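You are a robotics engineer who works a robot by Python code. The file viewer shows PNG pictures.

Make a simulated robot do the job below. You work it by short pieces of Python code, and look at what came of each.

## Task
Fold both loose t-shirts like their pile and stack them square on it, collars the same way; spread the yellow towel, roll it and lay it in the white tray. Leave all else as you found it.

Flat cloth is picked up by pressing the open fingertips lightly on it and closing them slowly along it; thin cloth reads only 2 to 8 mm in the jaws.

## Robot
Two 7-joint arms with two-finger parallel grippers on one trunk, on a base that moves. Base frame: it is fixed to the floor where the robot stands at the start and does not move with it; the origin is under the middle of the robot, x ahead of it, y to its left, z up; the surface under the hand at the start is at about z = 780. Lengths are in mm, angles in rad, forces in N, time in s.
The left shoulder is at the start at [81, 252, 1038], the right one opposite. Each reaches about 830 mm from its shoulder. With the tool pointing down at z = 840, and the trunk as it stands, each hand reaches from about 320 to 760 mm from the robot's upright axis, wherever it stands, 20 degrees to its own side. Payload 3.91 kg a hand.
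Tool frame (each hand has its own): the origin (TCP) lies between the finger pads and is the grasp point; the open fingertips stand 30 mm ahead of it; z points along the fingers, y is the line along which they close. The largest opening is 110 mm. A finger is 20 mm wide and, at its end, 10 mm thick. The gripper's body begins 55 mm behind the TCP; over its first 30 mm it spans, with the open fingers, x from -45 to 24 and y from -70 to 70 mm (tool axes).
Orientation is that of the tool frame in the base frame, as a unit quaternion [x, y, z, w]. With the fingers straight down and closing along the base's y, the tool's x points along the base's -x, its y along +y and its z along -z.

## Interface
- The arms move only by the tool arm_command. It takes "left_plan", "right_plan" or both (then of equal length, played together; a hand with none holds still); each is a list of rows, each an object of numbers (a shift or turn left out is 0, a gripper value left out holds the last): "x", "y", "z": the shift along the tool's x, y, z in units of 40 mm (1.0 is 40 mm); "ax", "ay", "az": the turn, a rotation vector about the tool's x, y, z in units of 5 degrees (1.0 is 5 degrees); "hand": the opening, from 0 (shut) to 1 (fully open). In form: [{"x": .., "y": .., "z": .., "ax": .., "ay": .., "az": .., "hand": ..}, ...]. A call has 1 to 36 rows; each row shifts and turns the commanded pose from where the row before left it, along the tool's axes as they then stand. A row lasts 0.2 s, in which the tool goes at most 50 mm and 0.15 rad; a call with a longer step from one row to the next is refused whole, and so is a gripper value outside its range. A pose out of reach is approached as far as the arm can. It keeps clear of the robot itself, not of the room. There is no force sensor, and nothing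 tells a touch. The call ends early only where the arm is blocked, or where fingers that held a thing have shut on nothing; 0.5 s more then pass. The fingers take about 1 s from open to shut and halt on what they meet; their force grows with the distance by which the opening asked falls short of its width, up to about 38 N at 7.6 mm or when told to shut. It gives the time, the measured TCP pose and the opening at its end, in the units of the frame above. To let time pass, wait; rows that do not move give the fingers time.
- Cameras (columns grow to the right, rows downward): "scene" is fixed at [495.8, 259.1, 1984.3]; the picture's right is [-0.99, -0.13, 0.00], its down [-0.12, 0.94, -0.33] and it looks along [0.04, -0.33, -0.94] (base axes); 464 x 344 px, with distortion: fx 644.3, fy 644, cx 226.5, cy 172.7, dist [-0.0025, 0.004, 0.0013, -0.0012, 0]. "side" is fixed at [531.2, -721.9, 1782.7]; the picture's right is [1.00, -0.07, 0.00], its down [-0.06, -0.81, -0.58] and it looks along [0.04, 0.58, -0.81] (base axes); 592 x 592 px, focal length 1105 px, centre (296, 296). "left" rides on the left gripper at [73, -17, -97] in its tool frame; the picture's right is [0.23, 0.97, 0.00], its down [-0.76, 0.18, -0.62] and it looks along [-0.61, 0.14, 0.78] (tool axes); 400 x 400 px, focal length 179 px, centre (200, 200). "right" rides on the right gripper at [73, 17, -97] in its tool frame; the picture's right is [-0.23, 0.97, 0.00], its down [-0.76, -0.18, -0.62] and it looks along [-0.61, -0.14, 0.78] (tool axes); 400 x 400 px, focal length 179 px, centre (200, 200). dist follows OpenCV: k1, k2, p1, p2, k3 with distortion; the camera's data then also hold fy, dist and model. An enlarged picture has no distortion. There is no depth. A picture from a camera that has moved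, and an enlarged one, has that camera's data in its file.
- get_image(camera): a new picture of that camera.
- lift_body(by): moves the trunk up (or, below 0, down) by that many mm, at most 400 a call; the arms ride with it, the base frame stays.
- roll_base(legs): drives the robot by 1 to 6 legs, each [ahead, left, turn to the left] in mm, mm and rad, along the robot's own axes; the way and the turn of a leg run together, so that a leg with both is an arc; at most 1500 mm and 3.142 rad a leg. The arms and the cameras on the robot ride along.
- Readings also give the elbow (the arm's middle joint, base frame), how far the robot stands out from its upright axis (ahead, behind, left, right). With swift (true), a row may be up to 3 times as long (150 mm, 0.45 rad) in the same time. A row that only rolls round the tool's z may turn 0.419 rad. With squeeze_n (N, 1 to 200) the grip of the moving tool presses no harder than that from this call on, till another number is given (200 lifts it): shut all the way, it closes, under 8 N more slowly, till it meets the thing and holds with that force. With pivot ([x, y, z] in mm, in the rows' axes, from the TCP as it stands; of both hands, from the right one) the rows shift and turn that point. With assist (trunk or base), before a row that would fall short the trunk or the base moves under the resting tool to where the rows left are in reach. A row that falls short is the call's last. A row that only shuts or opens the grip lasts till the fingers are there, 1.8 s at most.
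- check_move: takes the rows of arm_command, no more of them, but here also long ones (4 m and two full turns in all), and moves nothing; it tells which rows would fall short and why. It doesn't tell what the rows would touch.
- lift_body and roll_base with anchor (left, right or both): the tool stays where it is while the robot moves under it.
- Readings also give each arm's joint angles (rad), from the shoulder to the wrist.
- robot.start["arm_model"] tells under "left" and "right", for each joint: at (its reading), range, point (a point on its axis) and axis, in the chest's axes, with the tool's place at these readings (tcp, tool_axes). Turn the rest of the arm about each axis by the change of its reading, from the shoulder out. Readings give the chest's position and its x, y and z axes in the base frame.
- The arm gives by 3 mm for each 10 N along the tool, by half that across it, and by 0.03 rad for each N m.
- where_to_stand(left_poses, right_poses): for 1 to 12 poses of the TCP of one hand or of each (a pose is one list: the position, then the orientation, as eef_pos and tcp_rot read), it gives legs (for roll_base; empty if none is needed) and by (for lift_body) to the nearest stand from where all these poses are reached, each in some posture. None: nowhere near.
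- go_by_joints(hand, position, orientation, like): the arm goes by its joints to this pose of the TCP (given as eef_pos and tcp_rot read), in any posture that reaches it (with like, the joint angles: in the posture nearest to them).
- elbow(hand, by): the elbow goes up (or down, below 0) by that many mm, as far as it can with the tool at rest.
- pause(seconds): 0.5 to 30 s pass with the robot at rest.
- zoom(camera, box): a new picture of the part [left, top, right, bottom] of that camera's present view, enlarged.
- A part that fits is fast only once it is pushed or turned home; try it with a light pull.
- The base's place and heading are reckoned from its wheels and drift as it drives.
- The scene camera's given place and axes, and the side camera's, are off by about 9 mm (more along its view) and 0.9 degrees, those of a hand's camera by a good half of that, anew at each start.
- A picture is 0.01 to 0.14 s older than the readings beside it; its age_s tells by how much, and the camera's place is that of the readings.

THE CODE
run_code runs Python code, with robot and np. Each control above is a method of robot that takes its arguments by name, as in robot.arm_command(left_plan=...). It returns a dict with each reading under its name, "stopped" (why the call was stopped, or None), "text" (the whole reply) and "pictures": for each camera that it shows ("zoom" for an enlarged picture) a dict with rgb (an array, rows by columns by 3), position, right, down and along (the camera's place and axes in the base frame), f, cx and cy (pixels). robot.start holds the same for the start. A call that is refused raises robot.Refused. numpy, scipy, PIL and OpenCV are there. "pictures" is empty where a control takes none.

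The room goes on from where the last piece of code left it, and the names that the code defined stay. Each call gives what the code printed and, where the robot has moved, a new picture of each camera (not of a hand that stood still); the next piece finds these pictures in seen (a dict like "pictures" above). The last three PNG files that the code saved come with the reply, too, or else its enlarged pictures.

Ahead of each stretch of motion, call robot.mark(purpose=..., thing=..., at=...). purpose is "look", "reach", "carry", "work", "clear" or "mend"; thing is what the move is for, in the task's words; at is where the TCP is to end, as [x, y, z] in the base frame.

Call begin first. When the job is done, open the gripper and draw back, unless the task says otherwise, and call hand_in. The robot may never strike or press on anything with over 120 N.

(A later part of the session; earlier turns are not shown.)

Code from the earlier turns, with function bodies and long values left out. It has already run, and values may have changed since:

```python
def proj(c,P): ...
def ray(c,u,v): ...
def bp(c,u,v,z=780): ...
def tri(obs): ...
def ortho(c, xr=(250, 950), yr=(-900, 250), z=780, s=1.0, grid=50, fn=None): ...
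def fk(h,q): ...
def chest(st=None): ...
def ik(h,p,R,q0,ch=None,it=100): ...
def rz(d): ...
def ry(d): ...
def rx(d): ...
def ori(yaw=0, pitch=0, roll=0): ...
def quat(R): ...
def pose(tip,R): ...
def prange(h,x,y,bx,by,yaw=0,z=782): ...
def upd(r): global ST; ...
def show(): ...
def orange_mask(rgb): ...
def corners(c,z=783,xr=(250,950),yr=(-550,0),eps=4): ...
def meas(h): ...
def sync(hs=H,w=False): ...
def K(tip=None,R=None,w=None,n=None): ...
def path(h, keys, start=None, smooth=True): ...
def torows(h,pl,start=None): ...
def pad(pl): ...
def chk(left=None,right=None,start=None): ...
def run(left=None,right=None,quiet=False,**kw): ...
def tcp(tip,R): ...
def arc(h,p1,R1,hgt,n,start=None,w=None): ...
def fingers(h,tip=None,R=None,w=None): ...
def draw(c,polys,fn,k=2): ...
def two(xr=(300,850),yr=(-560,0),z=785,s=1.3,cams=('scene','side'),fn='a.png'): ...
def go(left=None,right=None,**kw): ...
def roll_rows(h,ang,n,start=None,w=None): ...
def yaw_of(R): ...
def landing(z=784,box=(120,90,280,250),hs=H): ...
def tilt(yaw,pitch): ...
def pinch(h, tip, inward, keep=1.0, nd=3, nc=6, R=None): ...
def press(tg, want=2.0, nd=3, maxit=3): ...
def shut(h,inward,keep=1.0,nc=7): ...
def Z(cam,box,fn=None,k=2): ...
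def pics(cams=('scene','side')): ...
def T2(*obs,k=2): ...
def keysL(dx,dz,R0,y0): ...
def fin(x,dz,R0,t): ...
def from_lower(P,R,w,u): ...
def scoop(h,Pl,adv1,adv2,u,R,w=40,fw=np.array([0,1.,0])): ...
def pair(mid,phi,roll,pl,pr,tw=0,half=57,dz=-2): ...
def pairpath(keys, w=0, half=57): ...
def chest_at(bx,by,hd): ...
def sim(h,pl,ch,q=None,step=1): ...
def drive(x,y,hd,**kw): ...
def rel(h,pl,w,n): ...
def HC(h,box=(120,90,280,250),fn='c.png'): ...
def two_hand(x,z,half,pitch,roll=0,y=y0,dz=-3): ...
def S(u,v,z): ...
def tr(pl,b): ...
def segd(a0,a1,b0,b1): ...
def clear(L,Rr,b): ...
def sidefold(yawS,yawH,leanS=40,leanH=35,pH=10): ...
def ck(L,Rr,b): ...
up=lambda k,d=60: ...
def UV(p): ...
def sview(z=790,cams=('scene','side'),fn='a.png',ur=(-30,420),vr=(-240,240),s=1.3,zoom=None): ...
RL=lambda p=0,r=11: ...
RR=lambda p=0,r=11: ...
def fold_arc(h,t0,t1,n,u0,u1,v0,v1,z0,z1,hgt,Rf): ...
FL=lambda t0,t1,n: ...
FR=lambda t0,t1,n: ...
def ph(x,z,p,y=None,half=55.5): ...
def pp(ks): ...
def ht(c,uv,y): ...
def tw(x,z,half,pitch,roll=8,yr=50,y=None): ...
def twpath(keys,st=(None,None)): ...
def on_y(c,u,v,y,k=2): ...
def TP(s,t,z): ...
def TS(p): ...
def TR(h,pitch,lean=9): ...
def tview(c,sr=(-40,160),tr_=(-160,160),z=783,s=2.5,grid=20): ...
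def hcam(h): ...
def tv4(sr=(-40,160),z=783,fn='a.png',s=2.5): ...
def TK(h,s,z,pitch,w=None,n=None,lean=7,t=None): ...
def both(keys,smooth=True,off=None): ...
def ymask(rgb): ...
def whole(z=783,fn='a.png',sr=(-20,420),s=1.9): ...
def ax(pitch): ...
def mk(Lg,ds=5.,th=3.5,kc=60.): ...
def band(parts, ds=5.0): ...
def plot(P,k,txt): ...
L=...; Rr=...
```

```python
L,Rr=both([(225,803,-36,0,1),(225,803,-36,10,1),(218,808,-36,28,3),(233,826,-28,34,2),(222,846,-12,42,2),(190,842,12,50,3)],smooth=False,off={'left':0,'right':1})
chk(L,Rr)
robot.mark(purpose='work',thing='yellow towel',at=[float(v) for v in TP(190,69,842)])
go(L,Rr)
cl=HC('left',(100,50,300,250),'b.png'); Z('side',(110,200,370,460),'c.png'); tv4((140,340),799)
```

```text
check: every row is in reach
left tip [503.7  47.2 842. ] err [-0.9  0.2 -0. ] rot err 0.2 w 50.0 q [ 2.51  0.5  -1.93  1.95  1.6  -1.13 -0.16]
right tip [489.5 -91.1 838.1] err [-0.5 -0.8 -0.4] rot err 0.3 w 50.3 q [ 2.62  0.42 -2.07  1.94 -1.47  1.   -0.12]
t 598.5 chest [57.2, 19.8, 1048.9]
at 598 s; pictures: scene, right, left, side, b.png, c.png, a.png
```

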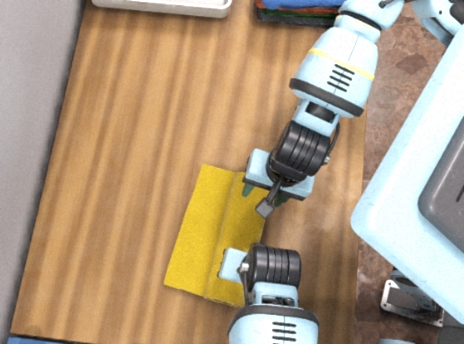

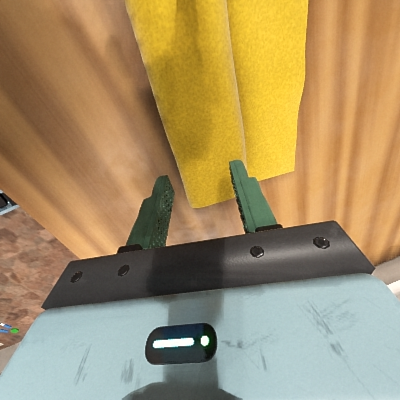

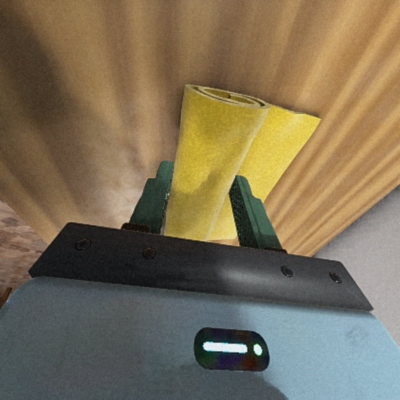

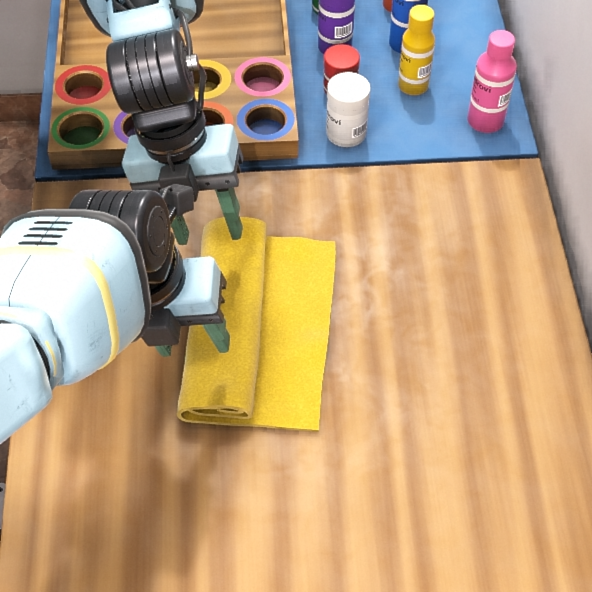

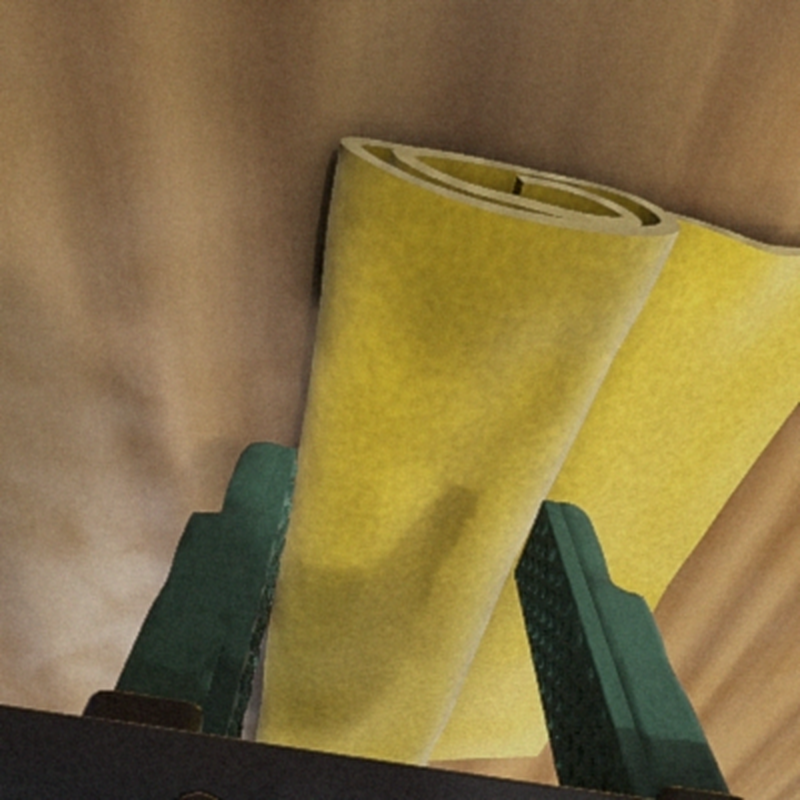

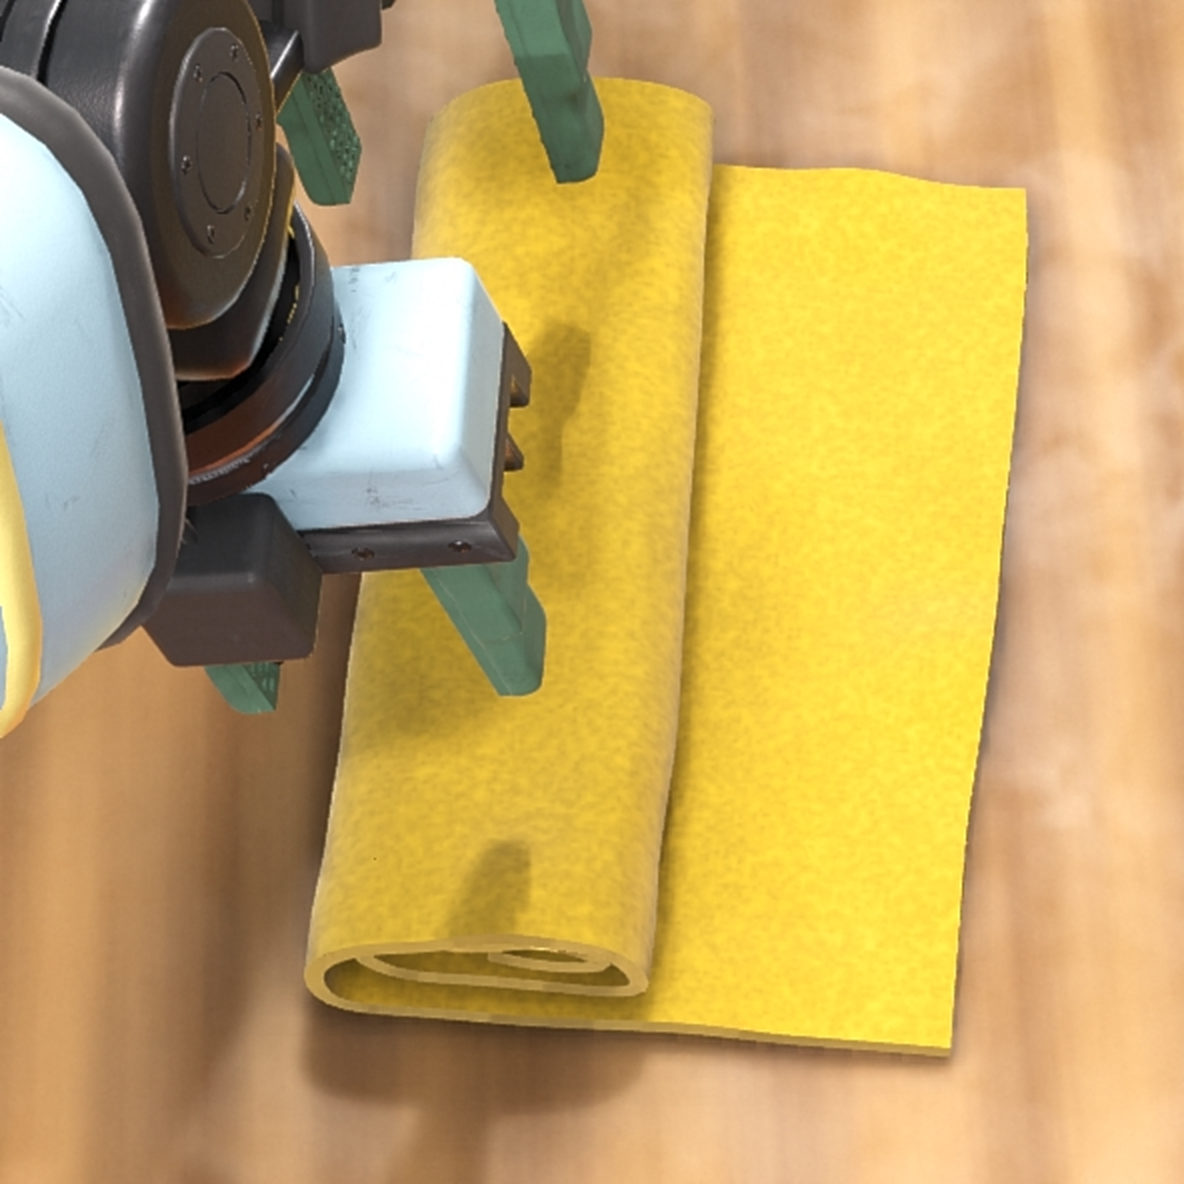

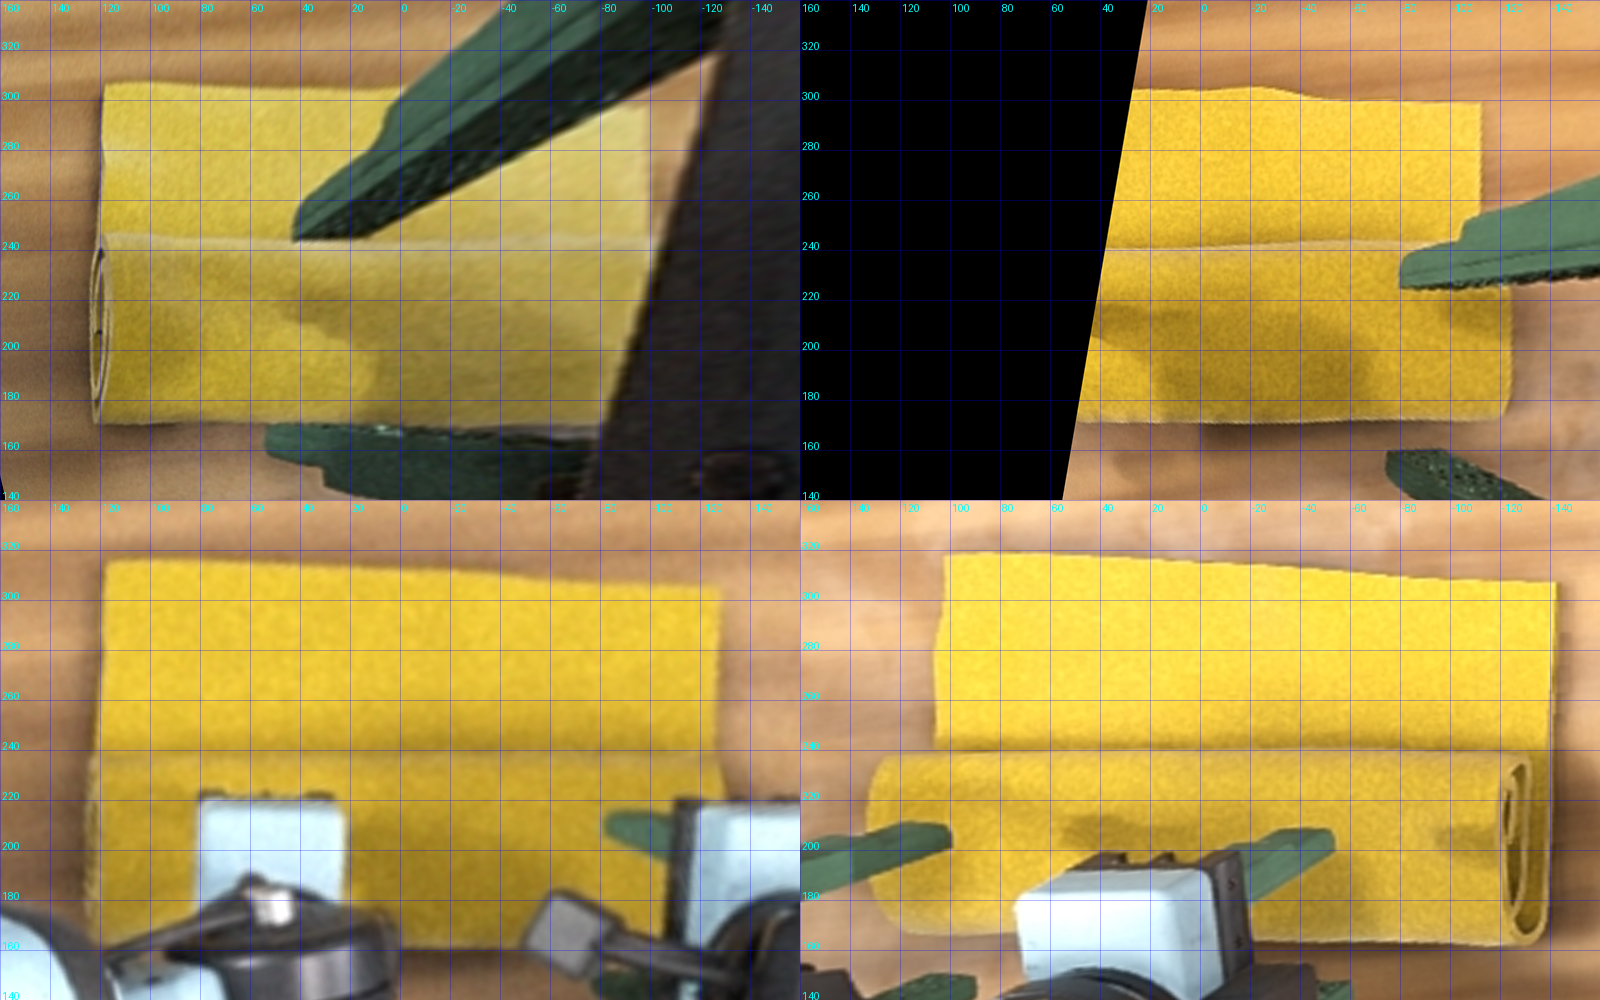

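```python
robot.mark(purpose='reach',thing='yellow towel',at=[float(v) for v in TP(180,69,796)])
drive(48,19,-6.0,anchor='both')
tv4((140,340),799,fn='a.png'); print(TS(meas('left')[0]),TS(meas('right')[0]))
```

```text
left tip [502.   48.1 841.9] z [ 0.19 -0.15 -0.97] y [ 0.97 -0.11  0.21] w 50.0 q [ 2.53  0.52 -1.92  2.14  1.55 -1.15  0.02]
right tip [488.4 -89.8 838.6] z [ 0.22  0.1  -0.97] y [ 0.97 -0.11  0.21] w 50.3 q [ 2.66  0.45 -2.06  2.14 -1.53  1.01  0.06]
t 600.5 base [47.6, 23.4, -0.098] chest [111.1, 15.5, 1048.9] stopped None
[187.2  69.8 841.9] [189.4 -68.8 838.6]
at 600 s; pictures: scene, side, a.png
```

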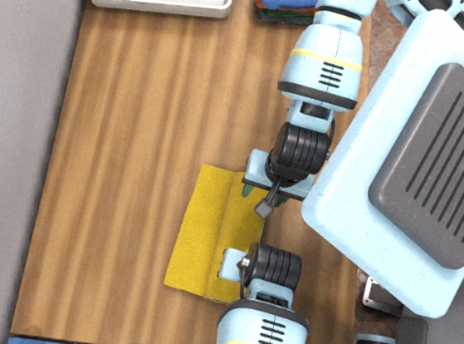

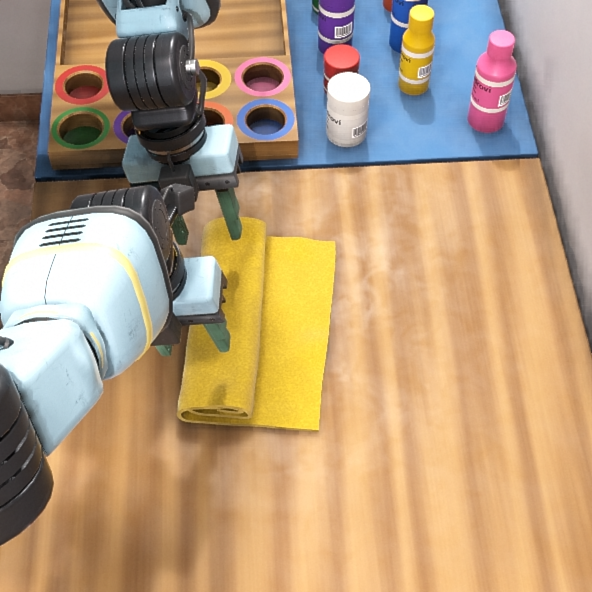

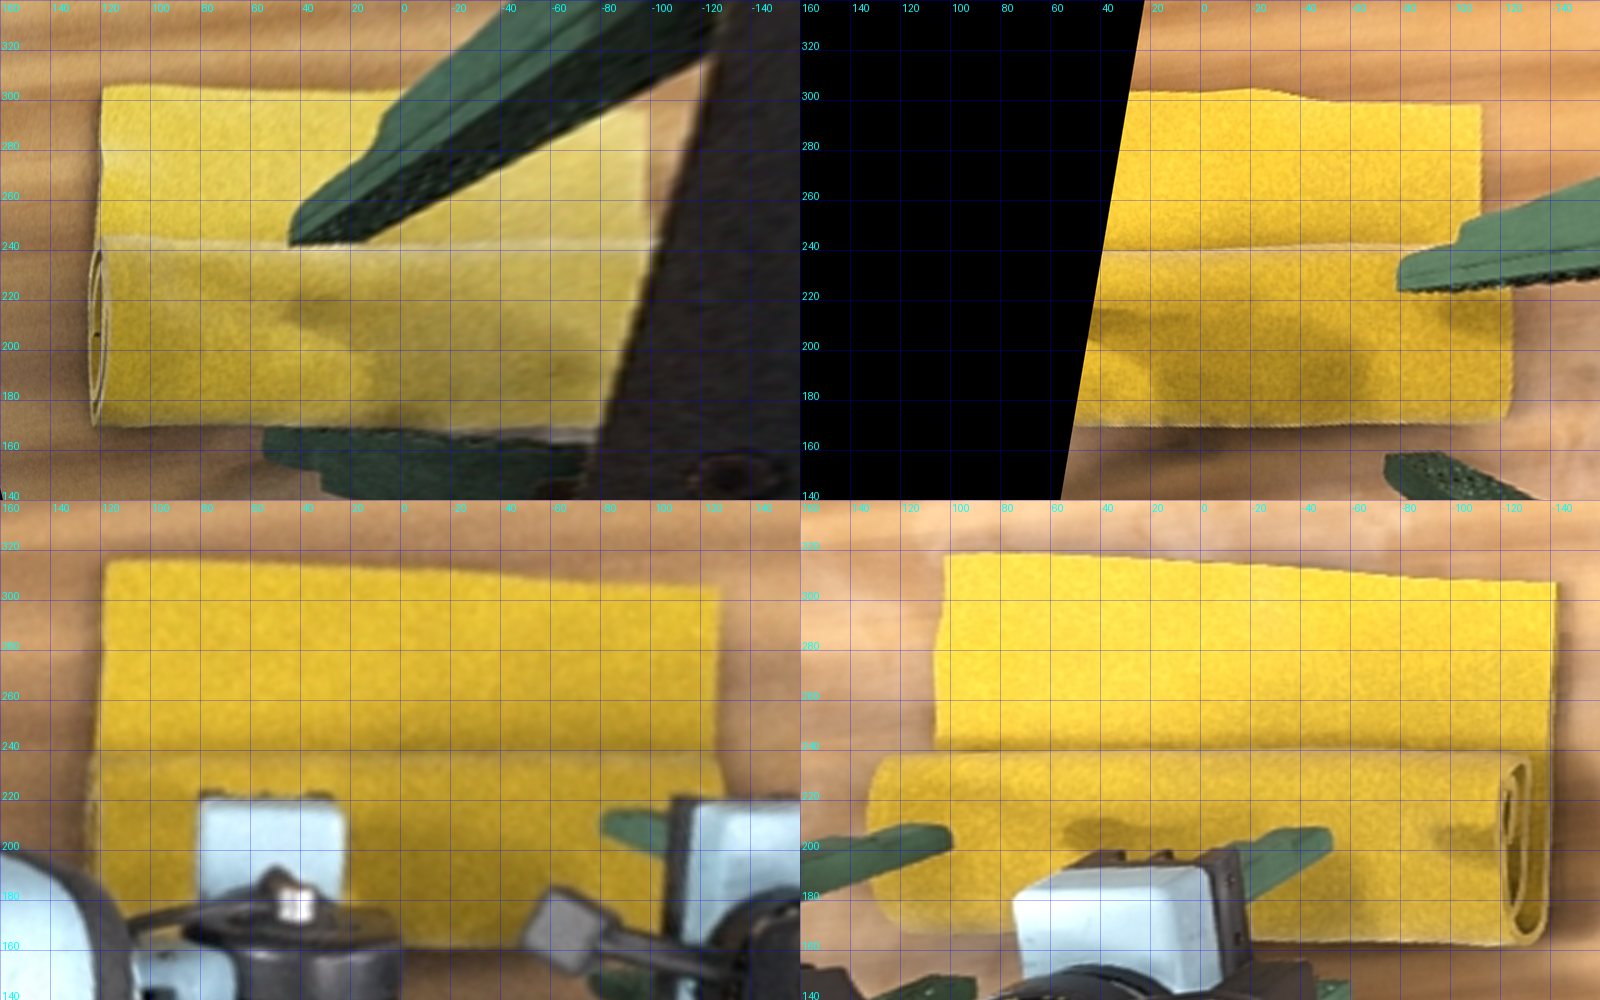

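```python
L,Rr=both([(191,795.5,12,50,4),(180,796,12,0,7),(180,796,12,0,1)],smooth=False,off={'left':0,'right':1})
go(L,Rr)
cl=HC('left',(100,50,300,250),'b.png'); Z('side',(110,200,370,460),'c.png'); tv4((140,340),799)
```

```text
left tip [495.4  48.1 797.7] err [ 0.7 -0.   1.7] rot err 0.4 w 7.8 q [ 2.45  0.5  -1.97  2.17  1.4  -1.11  0.1 ]
right tip [480.2 -88.5 793.1] err [0.2 0.7 0.6] rot err 0.2 w 8.9 q [ 2.53  0.44 -2.07  2.17 -1.72  1.02  0.16]
t 603.2 chest [110.8, 15.5, 1048.9]
at 603 s; pictures: scene, right, left, side, b.png, c.png, a.png
```

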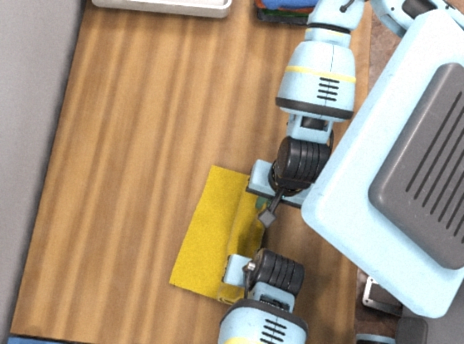

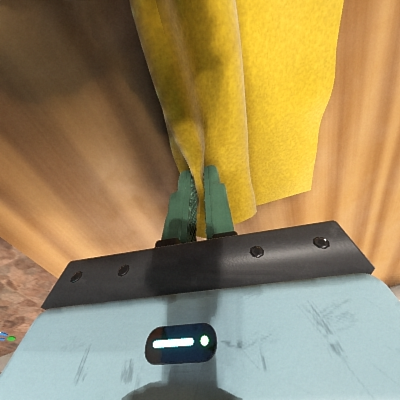

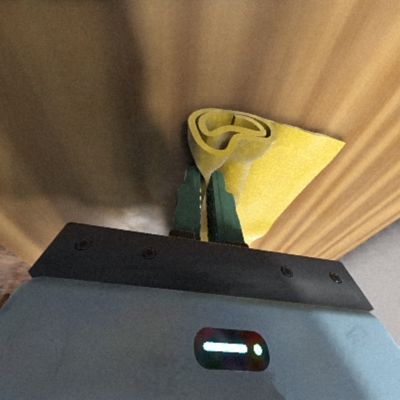

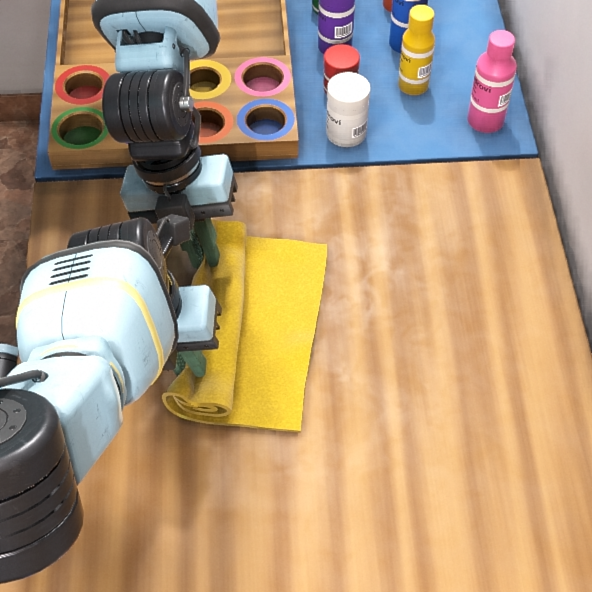

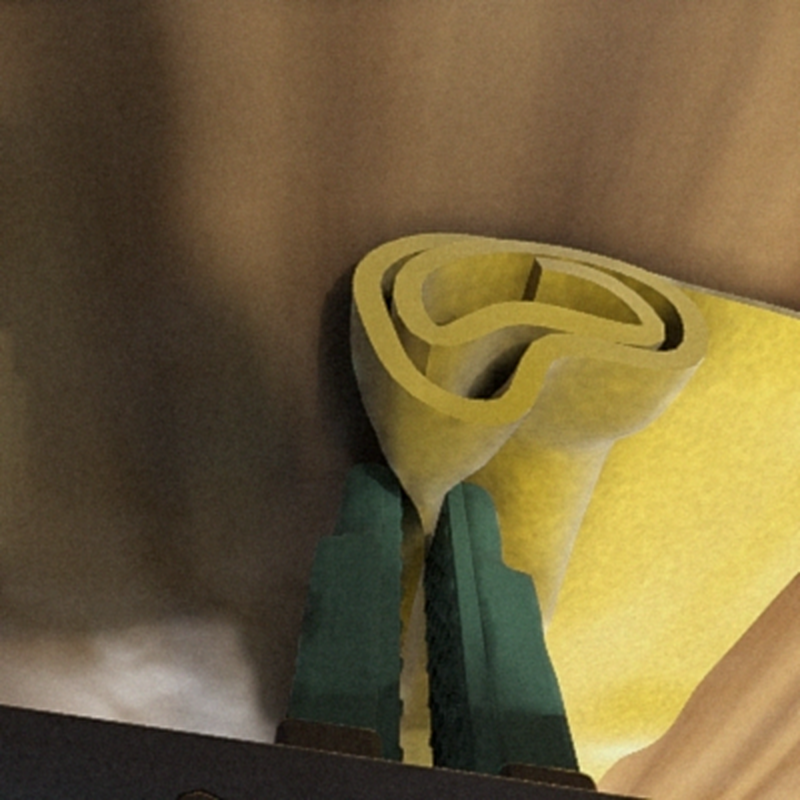

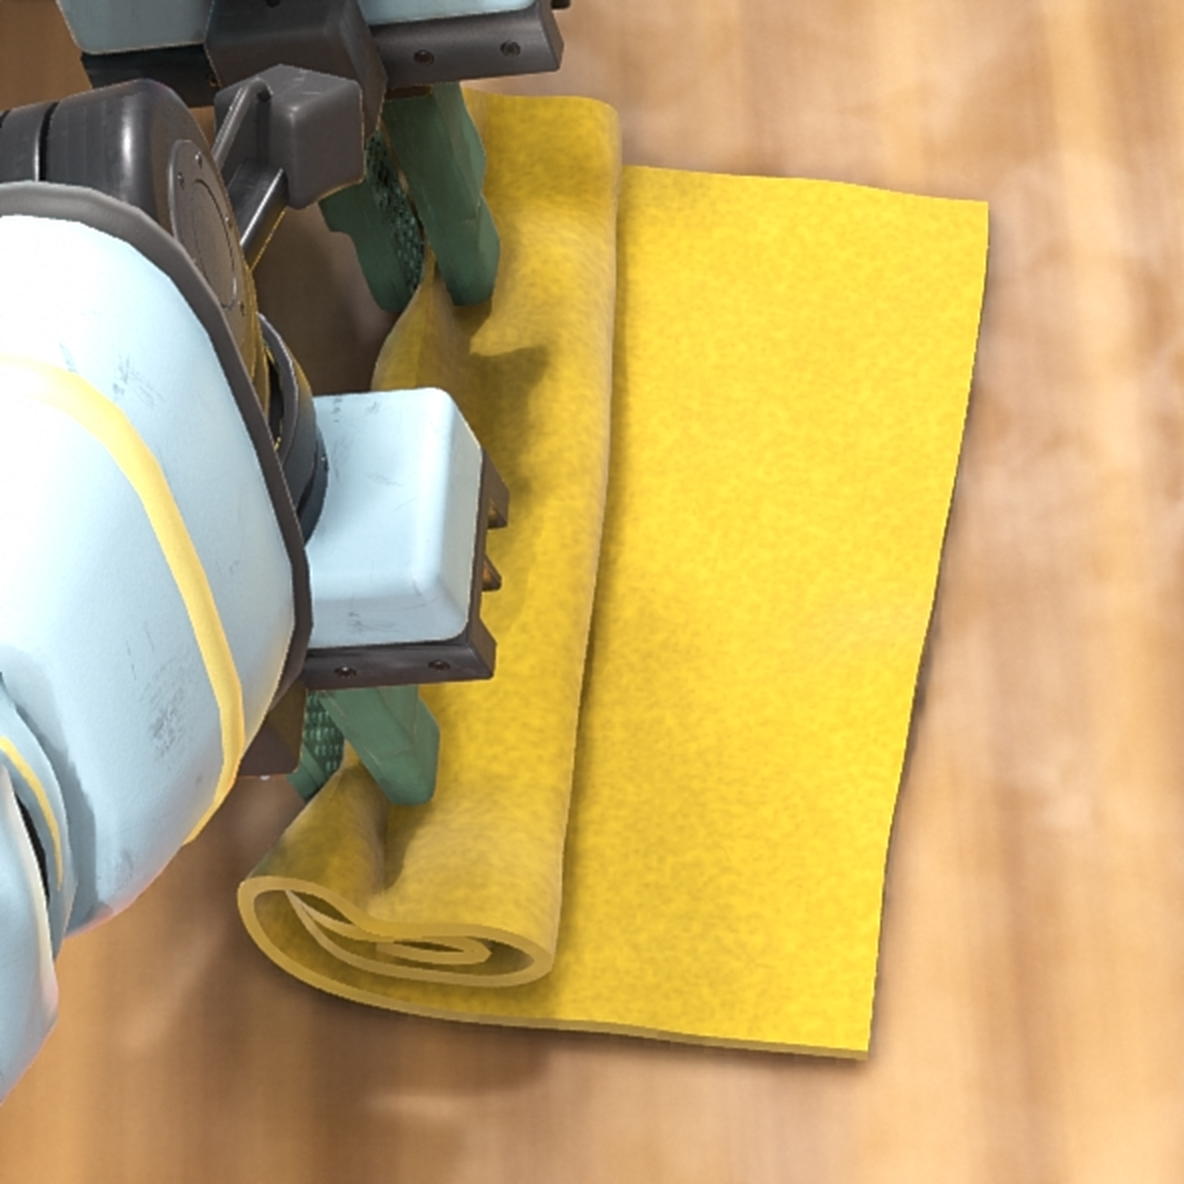

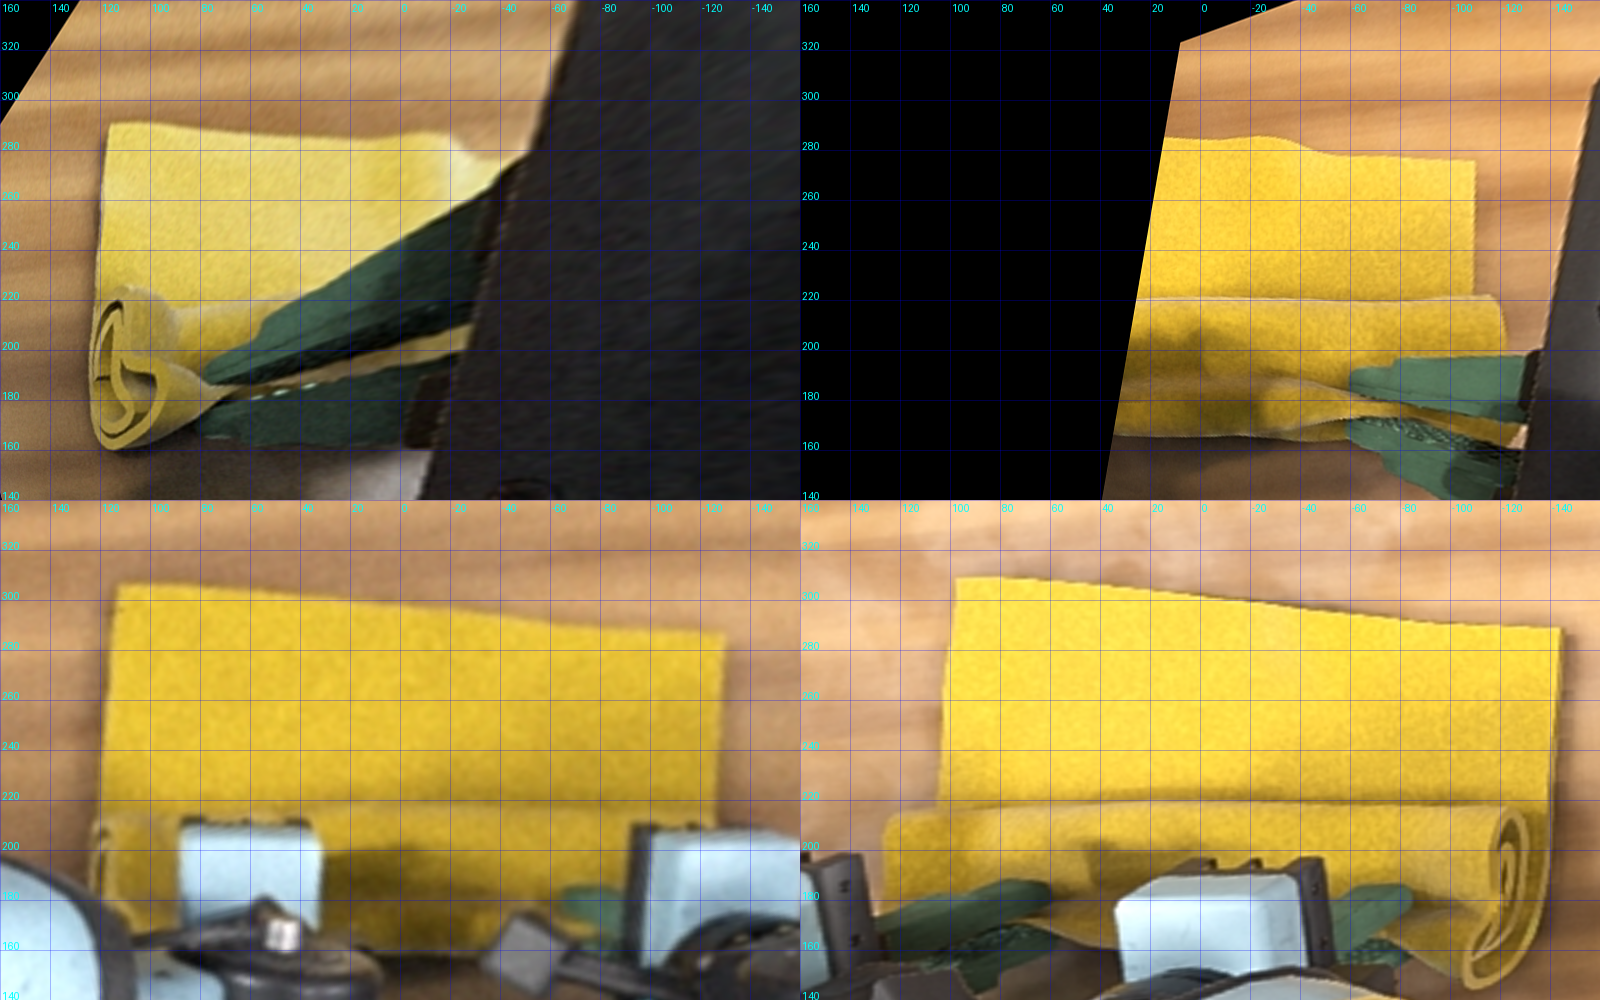

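```python
L,Rr=both([(184,810,5,0,2),(199,823,-4,0,2),(223,827,-15,0,2),(255,822,-28,0,2),(282,808,-37,0,3)],off={'left':2,'right':0}); chk(L,Rr)
robot.mark(purpose='work',thing='yellow towel',at=[float(v) for v in TP(284,69,808)])
go(L,Rr)
cl=HC('left',(100,50,300,250),'b.png'); tv4((180,360),799)
```

```text
check: every row is in reach
left tip [597.8  36.9 808.5] err [-0.2  0.6  0.5] rot err 0.3 w 7.4 q [ 2.15  0.08 -1.81  0.73  2.22 -1.85 -0.88]
right tip [ 579.7 -100.1  804.6] err [-0.7  0.5  0.1] rot err 0.2 w 8.1 q [ 2.17  0.1  -1.89  0.77 -0.83  1.8  -0.86]
t 606.0 chest [110.8, 15.7, 1049.9]
at 606 s; pictures: scene, right, left, side, b.png, a.png
```

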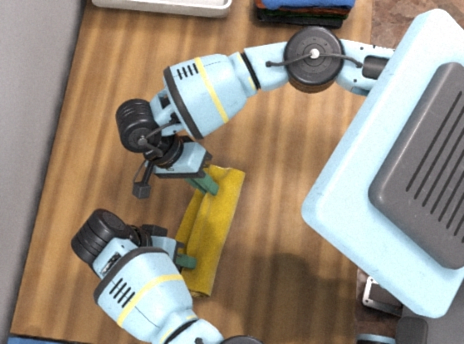

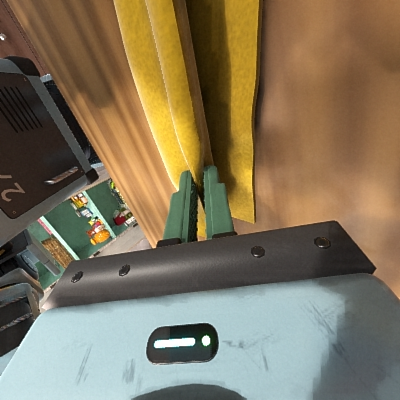

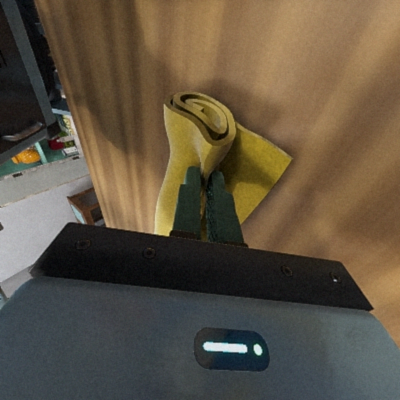

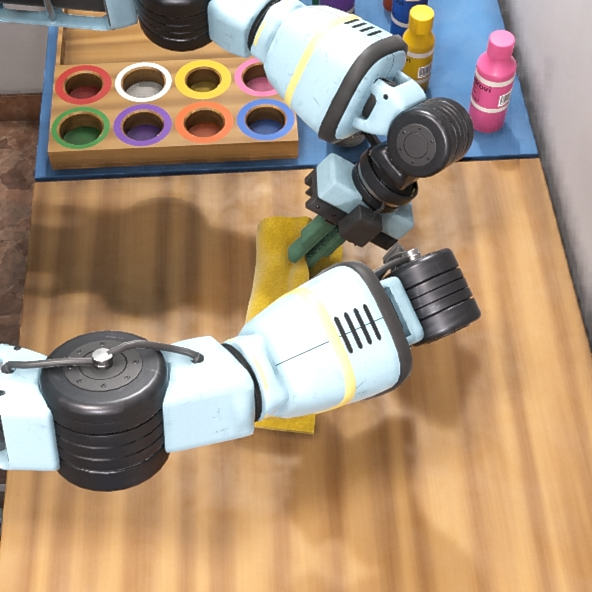

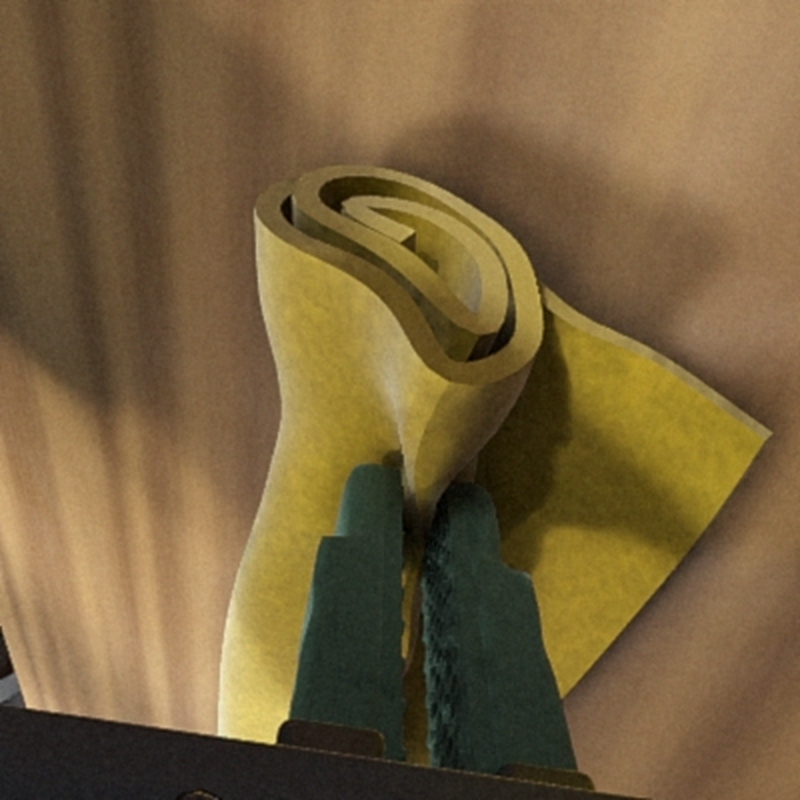

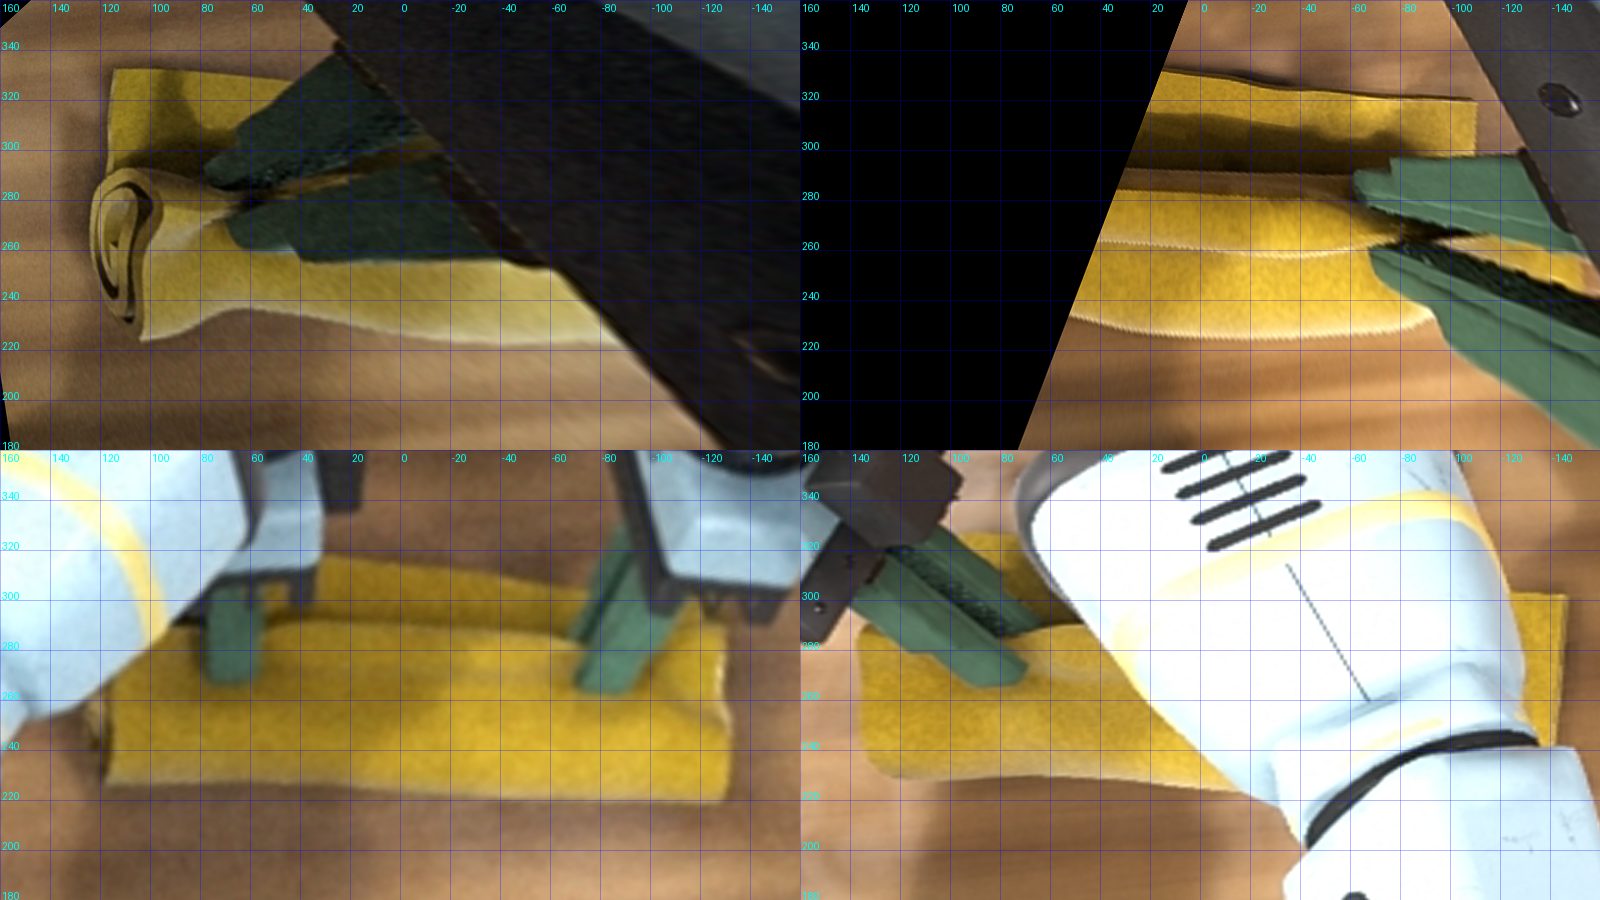

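```python
L,Rr=both([(294,805,-33,0,1),(302,802,-30,0,1),(302,802,-30,10,1),(294,807,-30,28,3),(306,828,-24,34,2),(296,856,-12,42,2)],smooth=False,off={'left':4,'right':0})
L+=path('left',[K([545,130,940],TR('left',0,8),42,n=4),K([480,240,1010],TR('left',6,8),42,n=4)],start=L[-1])
Rr+=path('right',[TK('right',280,866,0,48,n=4,lean=3,t=-50),TK('right',262,852,12,54,n=4,lean=0,t=-2)],start=Rr[-1])
chk(L,Rr)
robot.mark(purpose='work',thing='yellow towel',at=[float(v) for v in TP(302,-69,799)])
run(L[:9],Rr[:9],quiet=True)
robot.mark(purpose='reach',thing='yellow towel',at=[float(v) for v in TP(262,-2,849)])
go(L[9:],Rr[9:])
Z('side',(170,200,430,460),'c.png'); tv4((180,360),799); Z('scene',(130,140,290,320),'b.png');
```

```text
check: every row is in reach
left tip [ 479.7  240.4 1009.2] err [-0.3  0.4 -0.8] rot err 0.3 w 42.5 q [ 2.68  1.12 -1.54  2.14  2.02 -1.69 -0.5 ]
right tip [568.  -31.6 848.5] err [-0.1  0.1 -0. ] rot err 0.3 w 52.5 q [ 2.61  0.15 -2.03  1.69 -1.37  1.14 -0.12]
t 610.4 chest [111.1, 15.6, 1048.3]
at 610 s; pictures: scene, right, left, side, c.png, a.png, b.png
```

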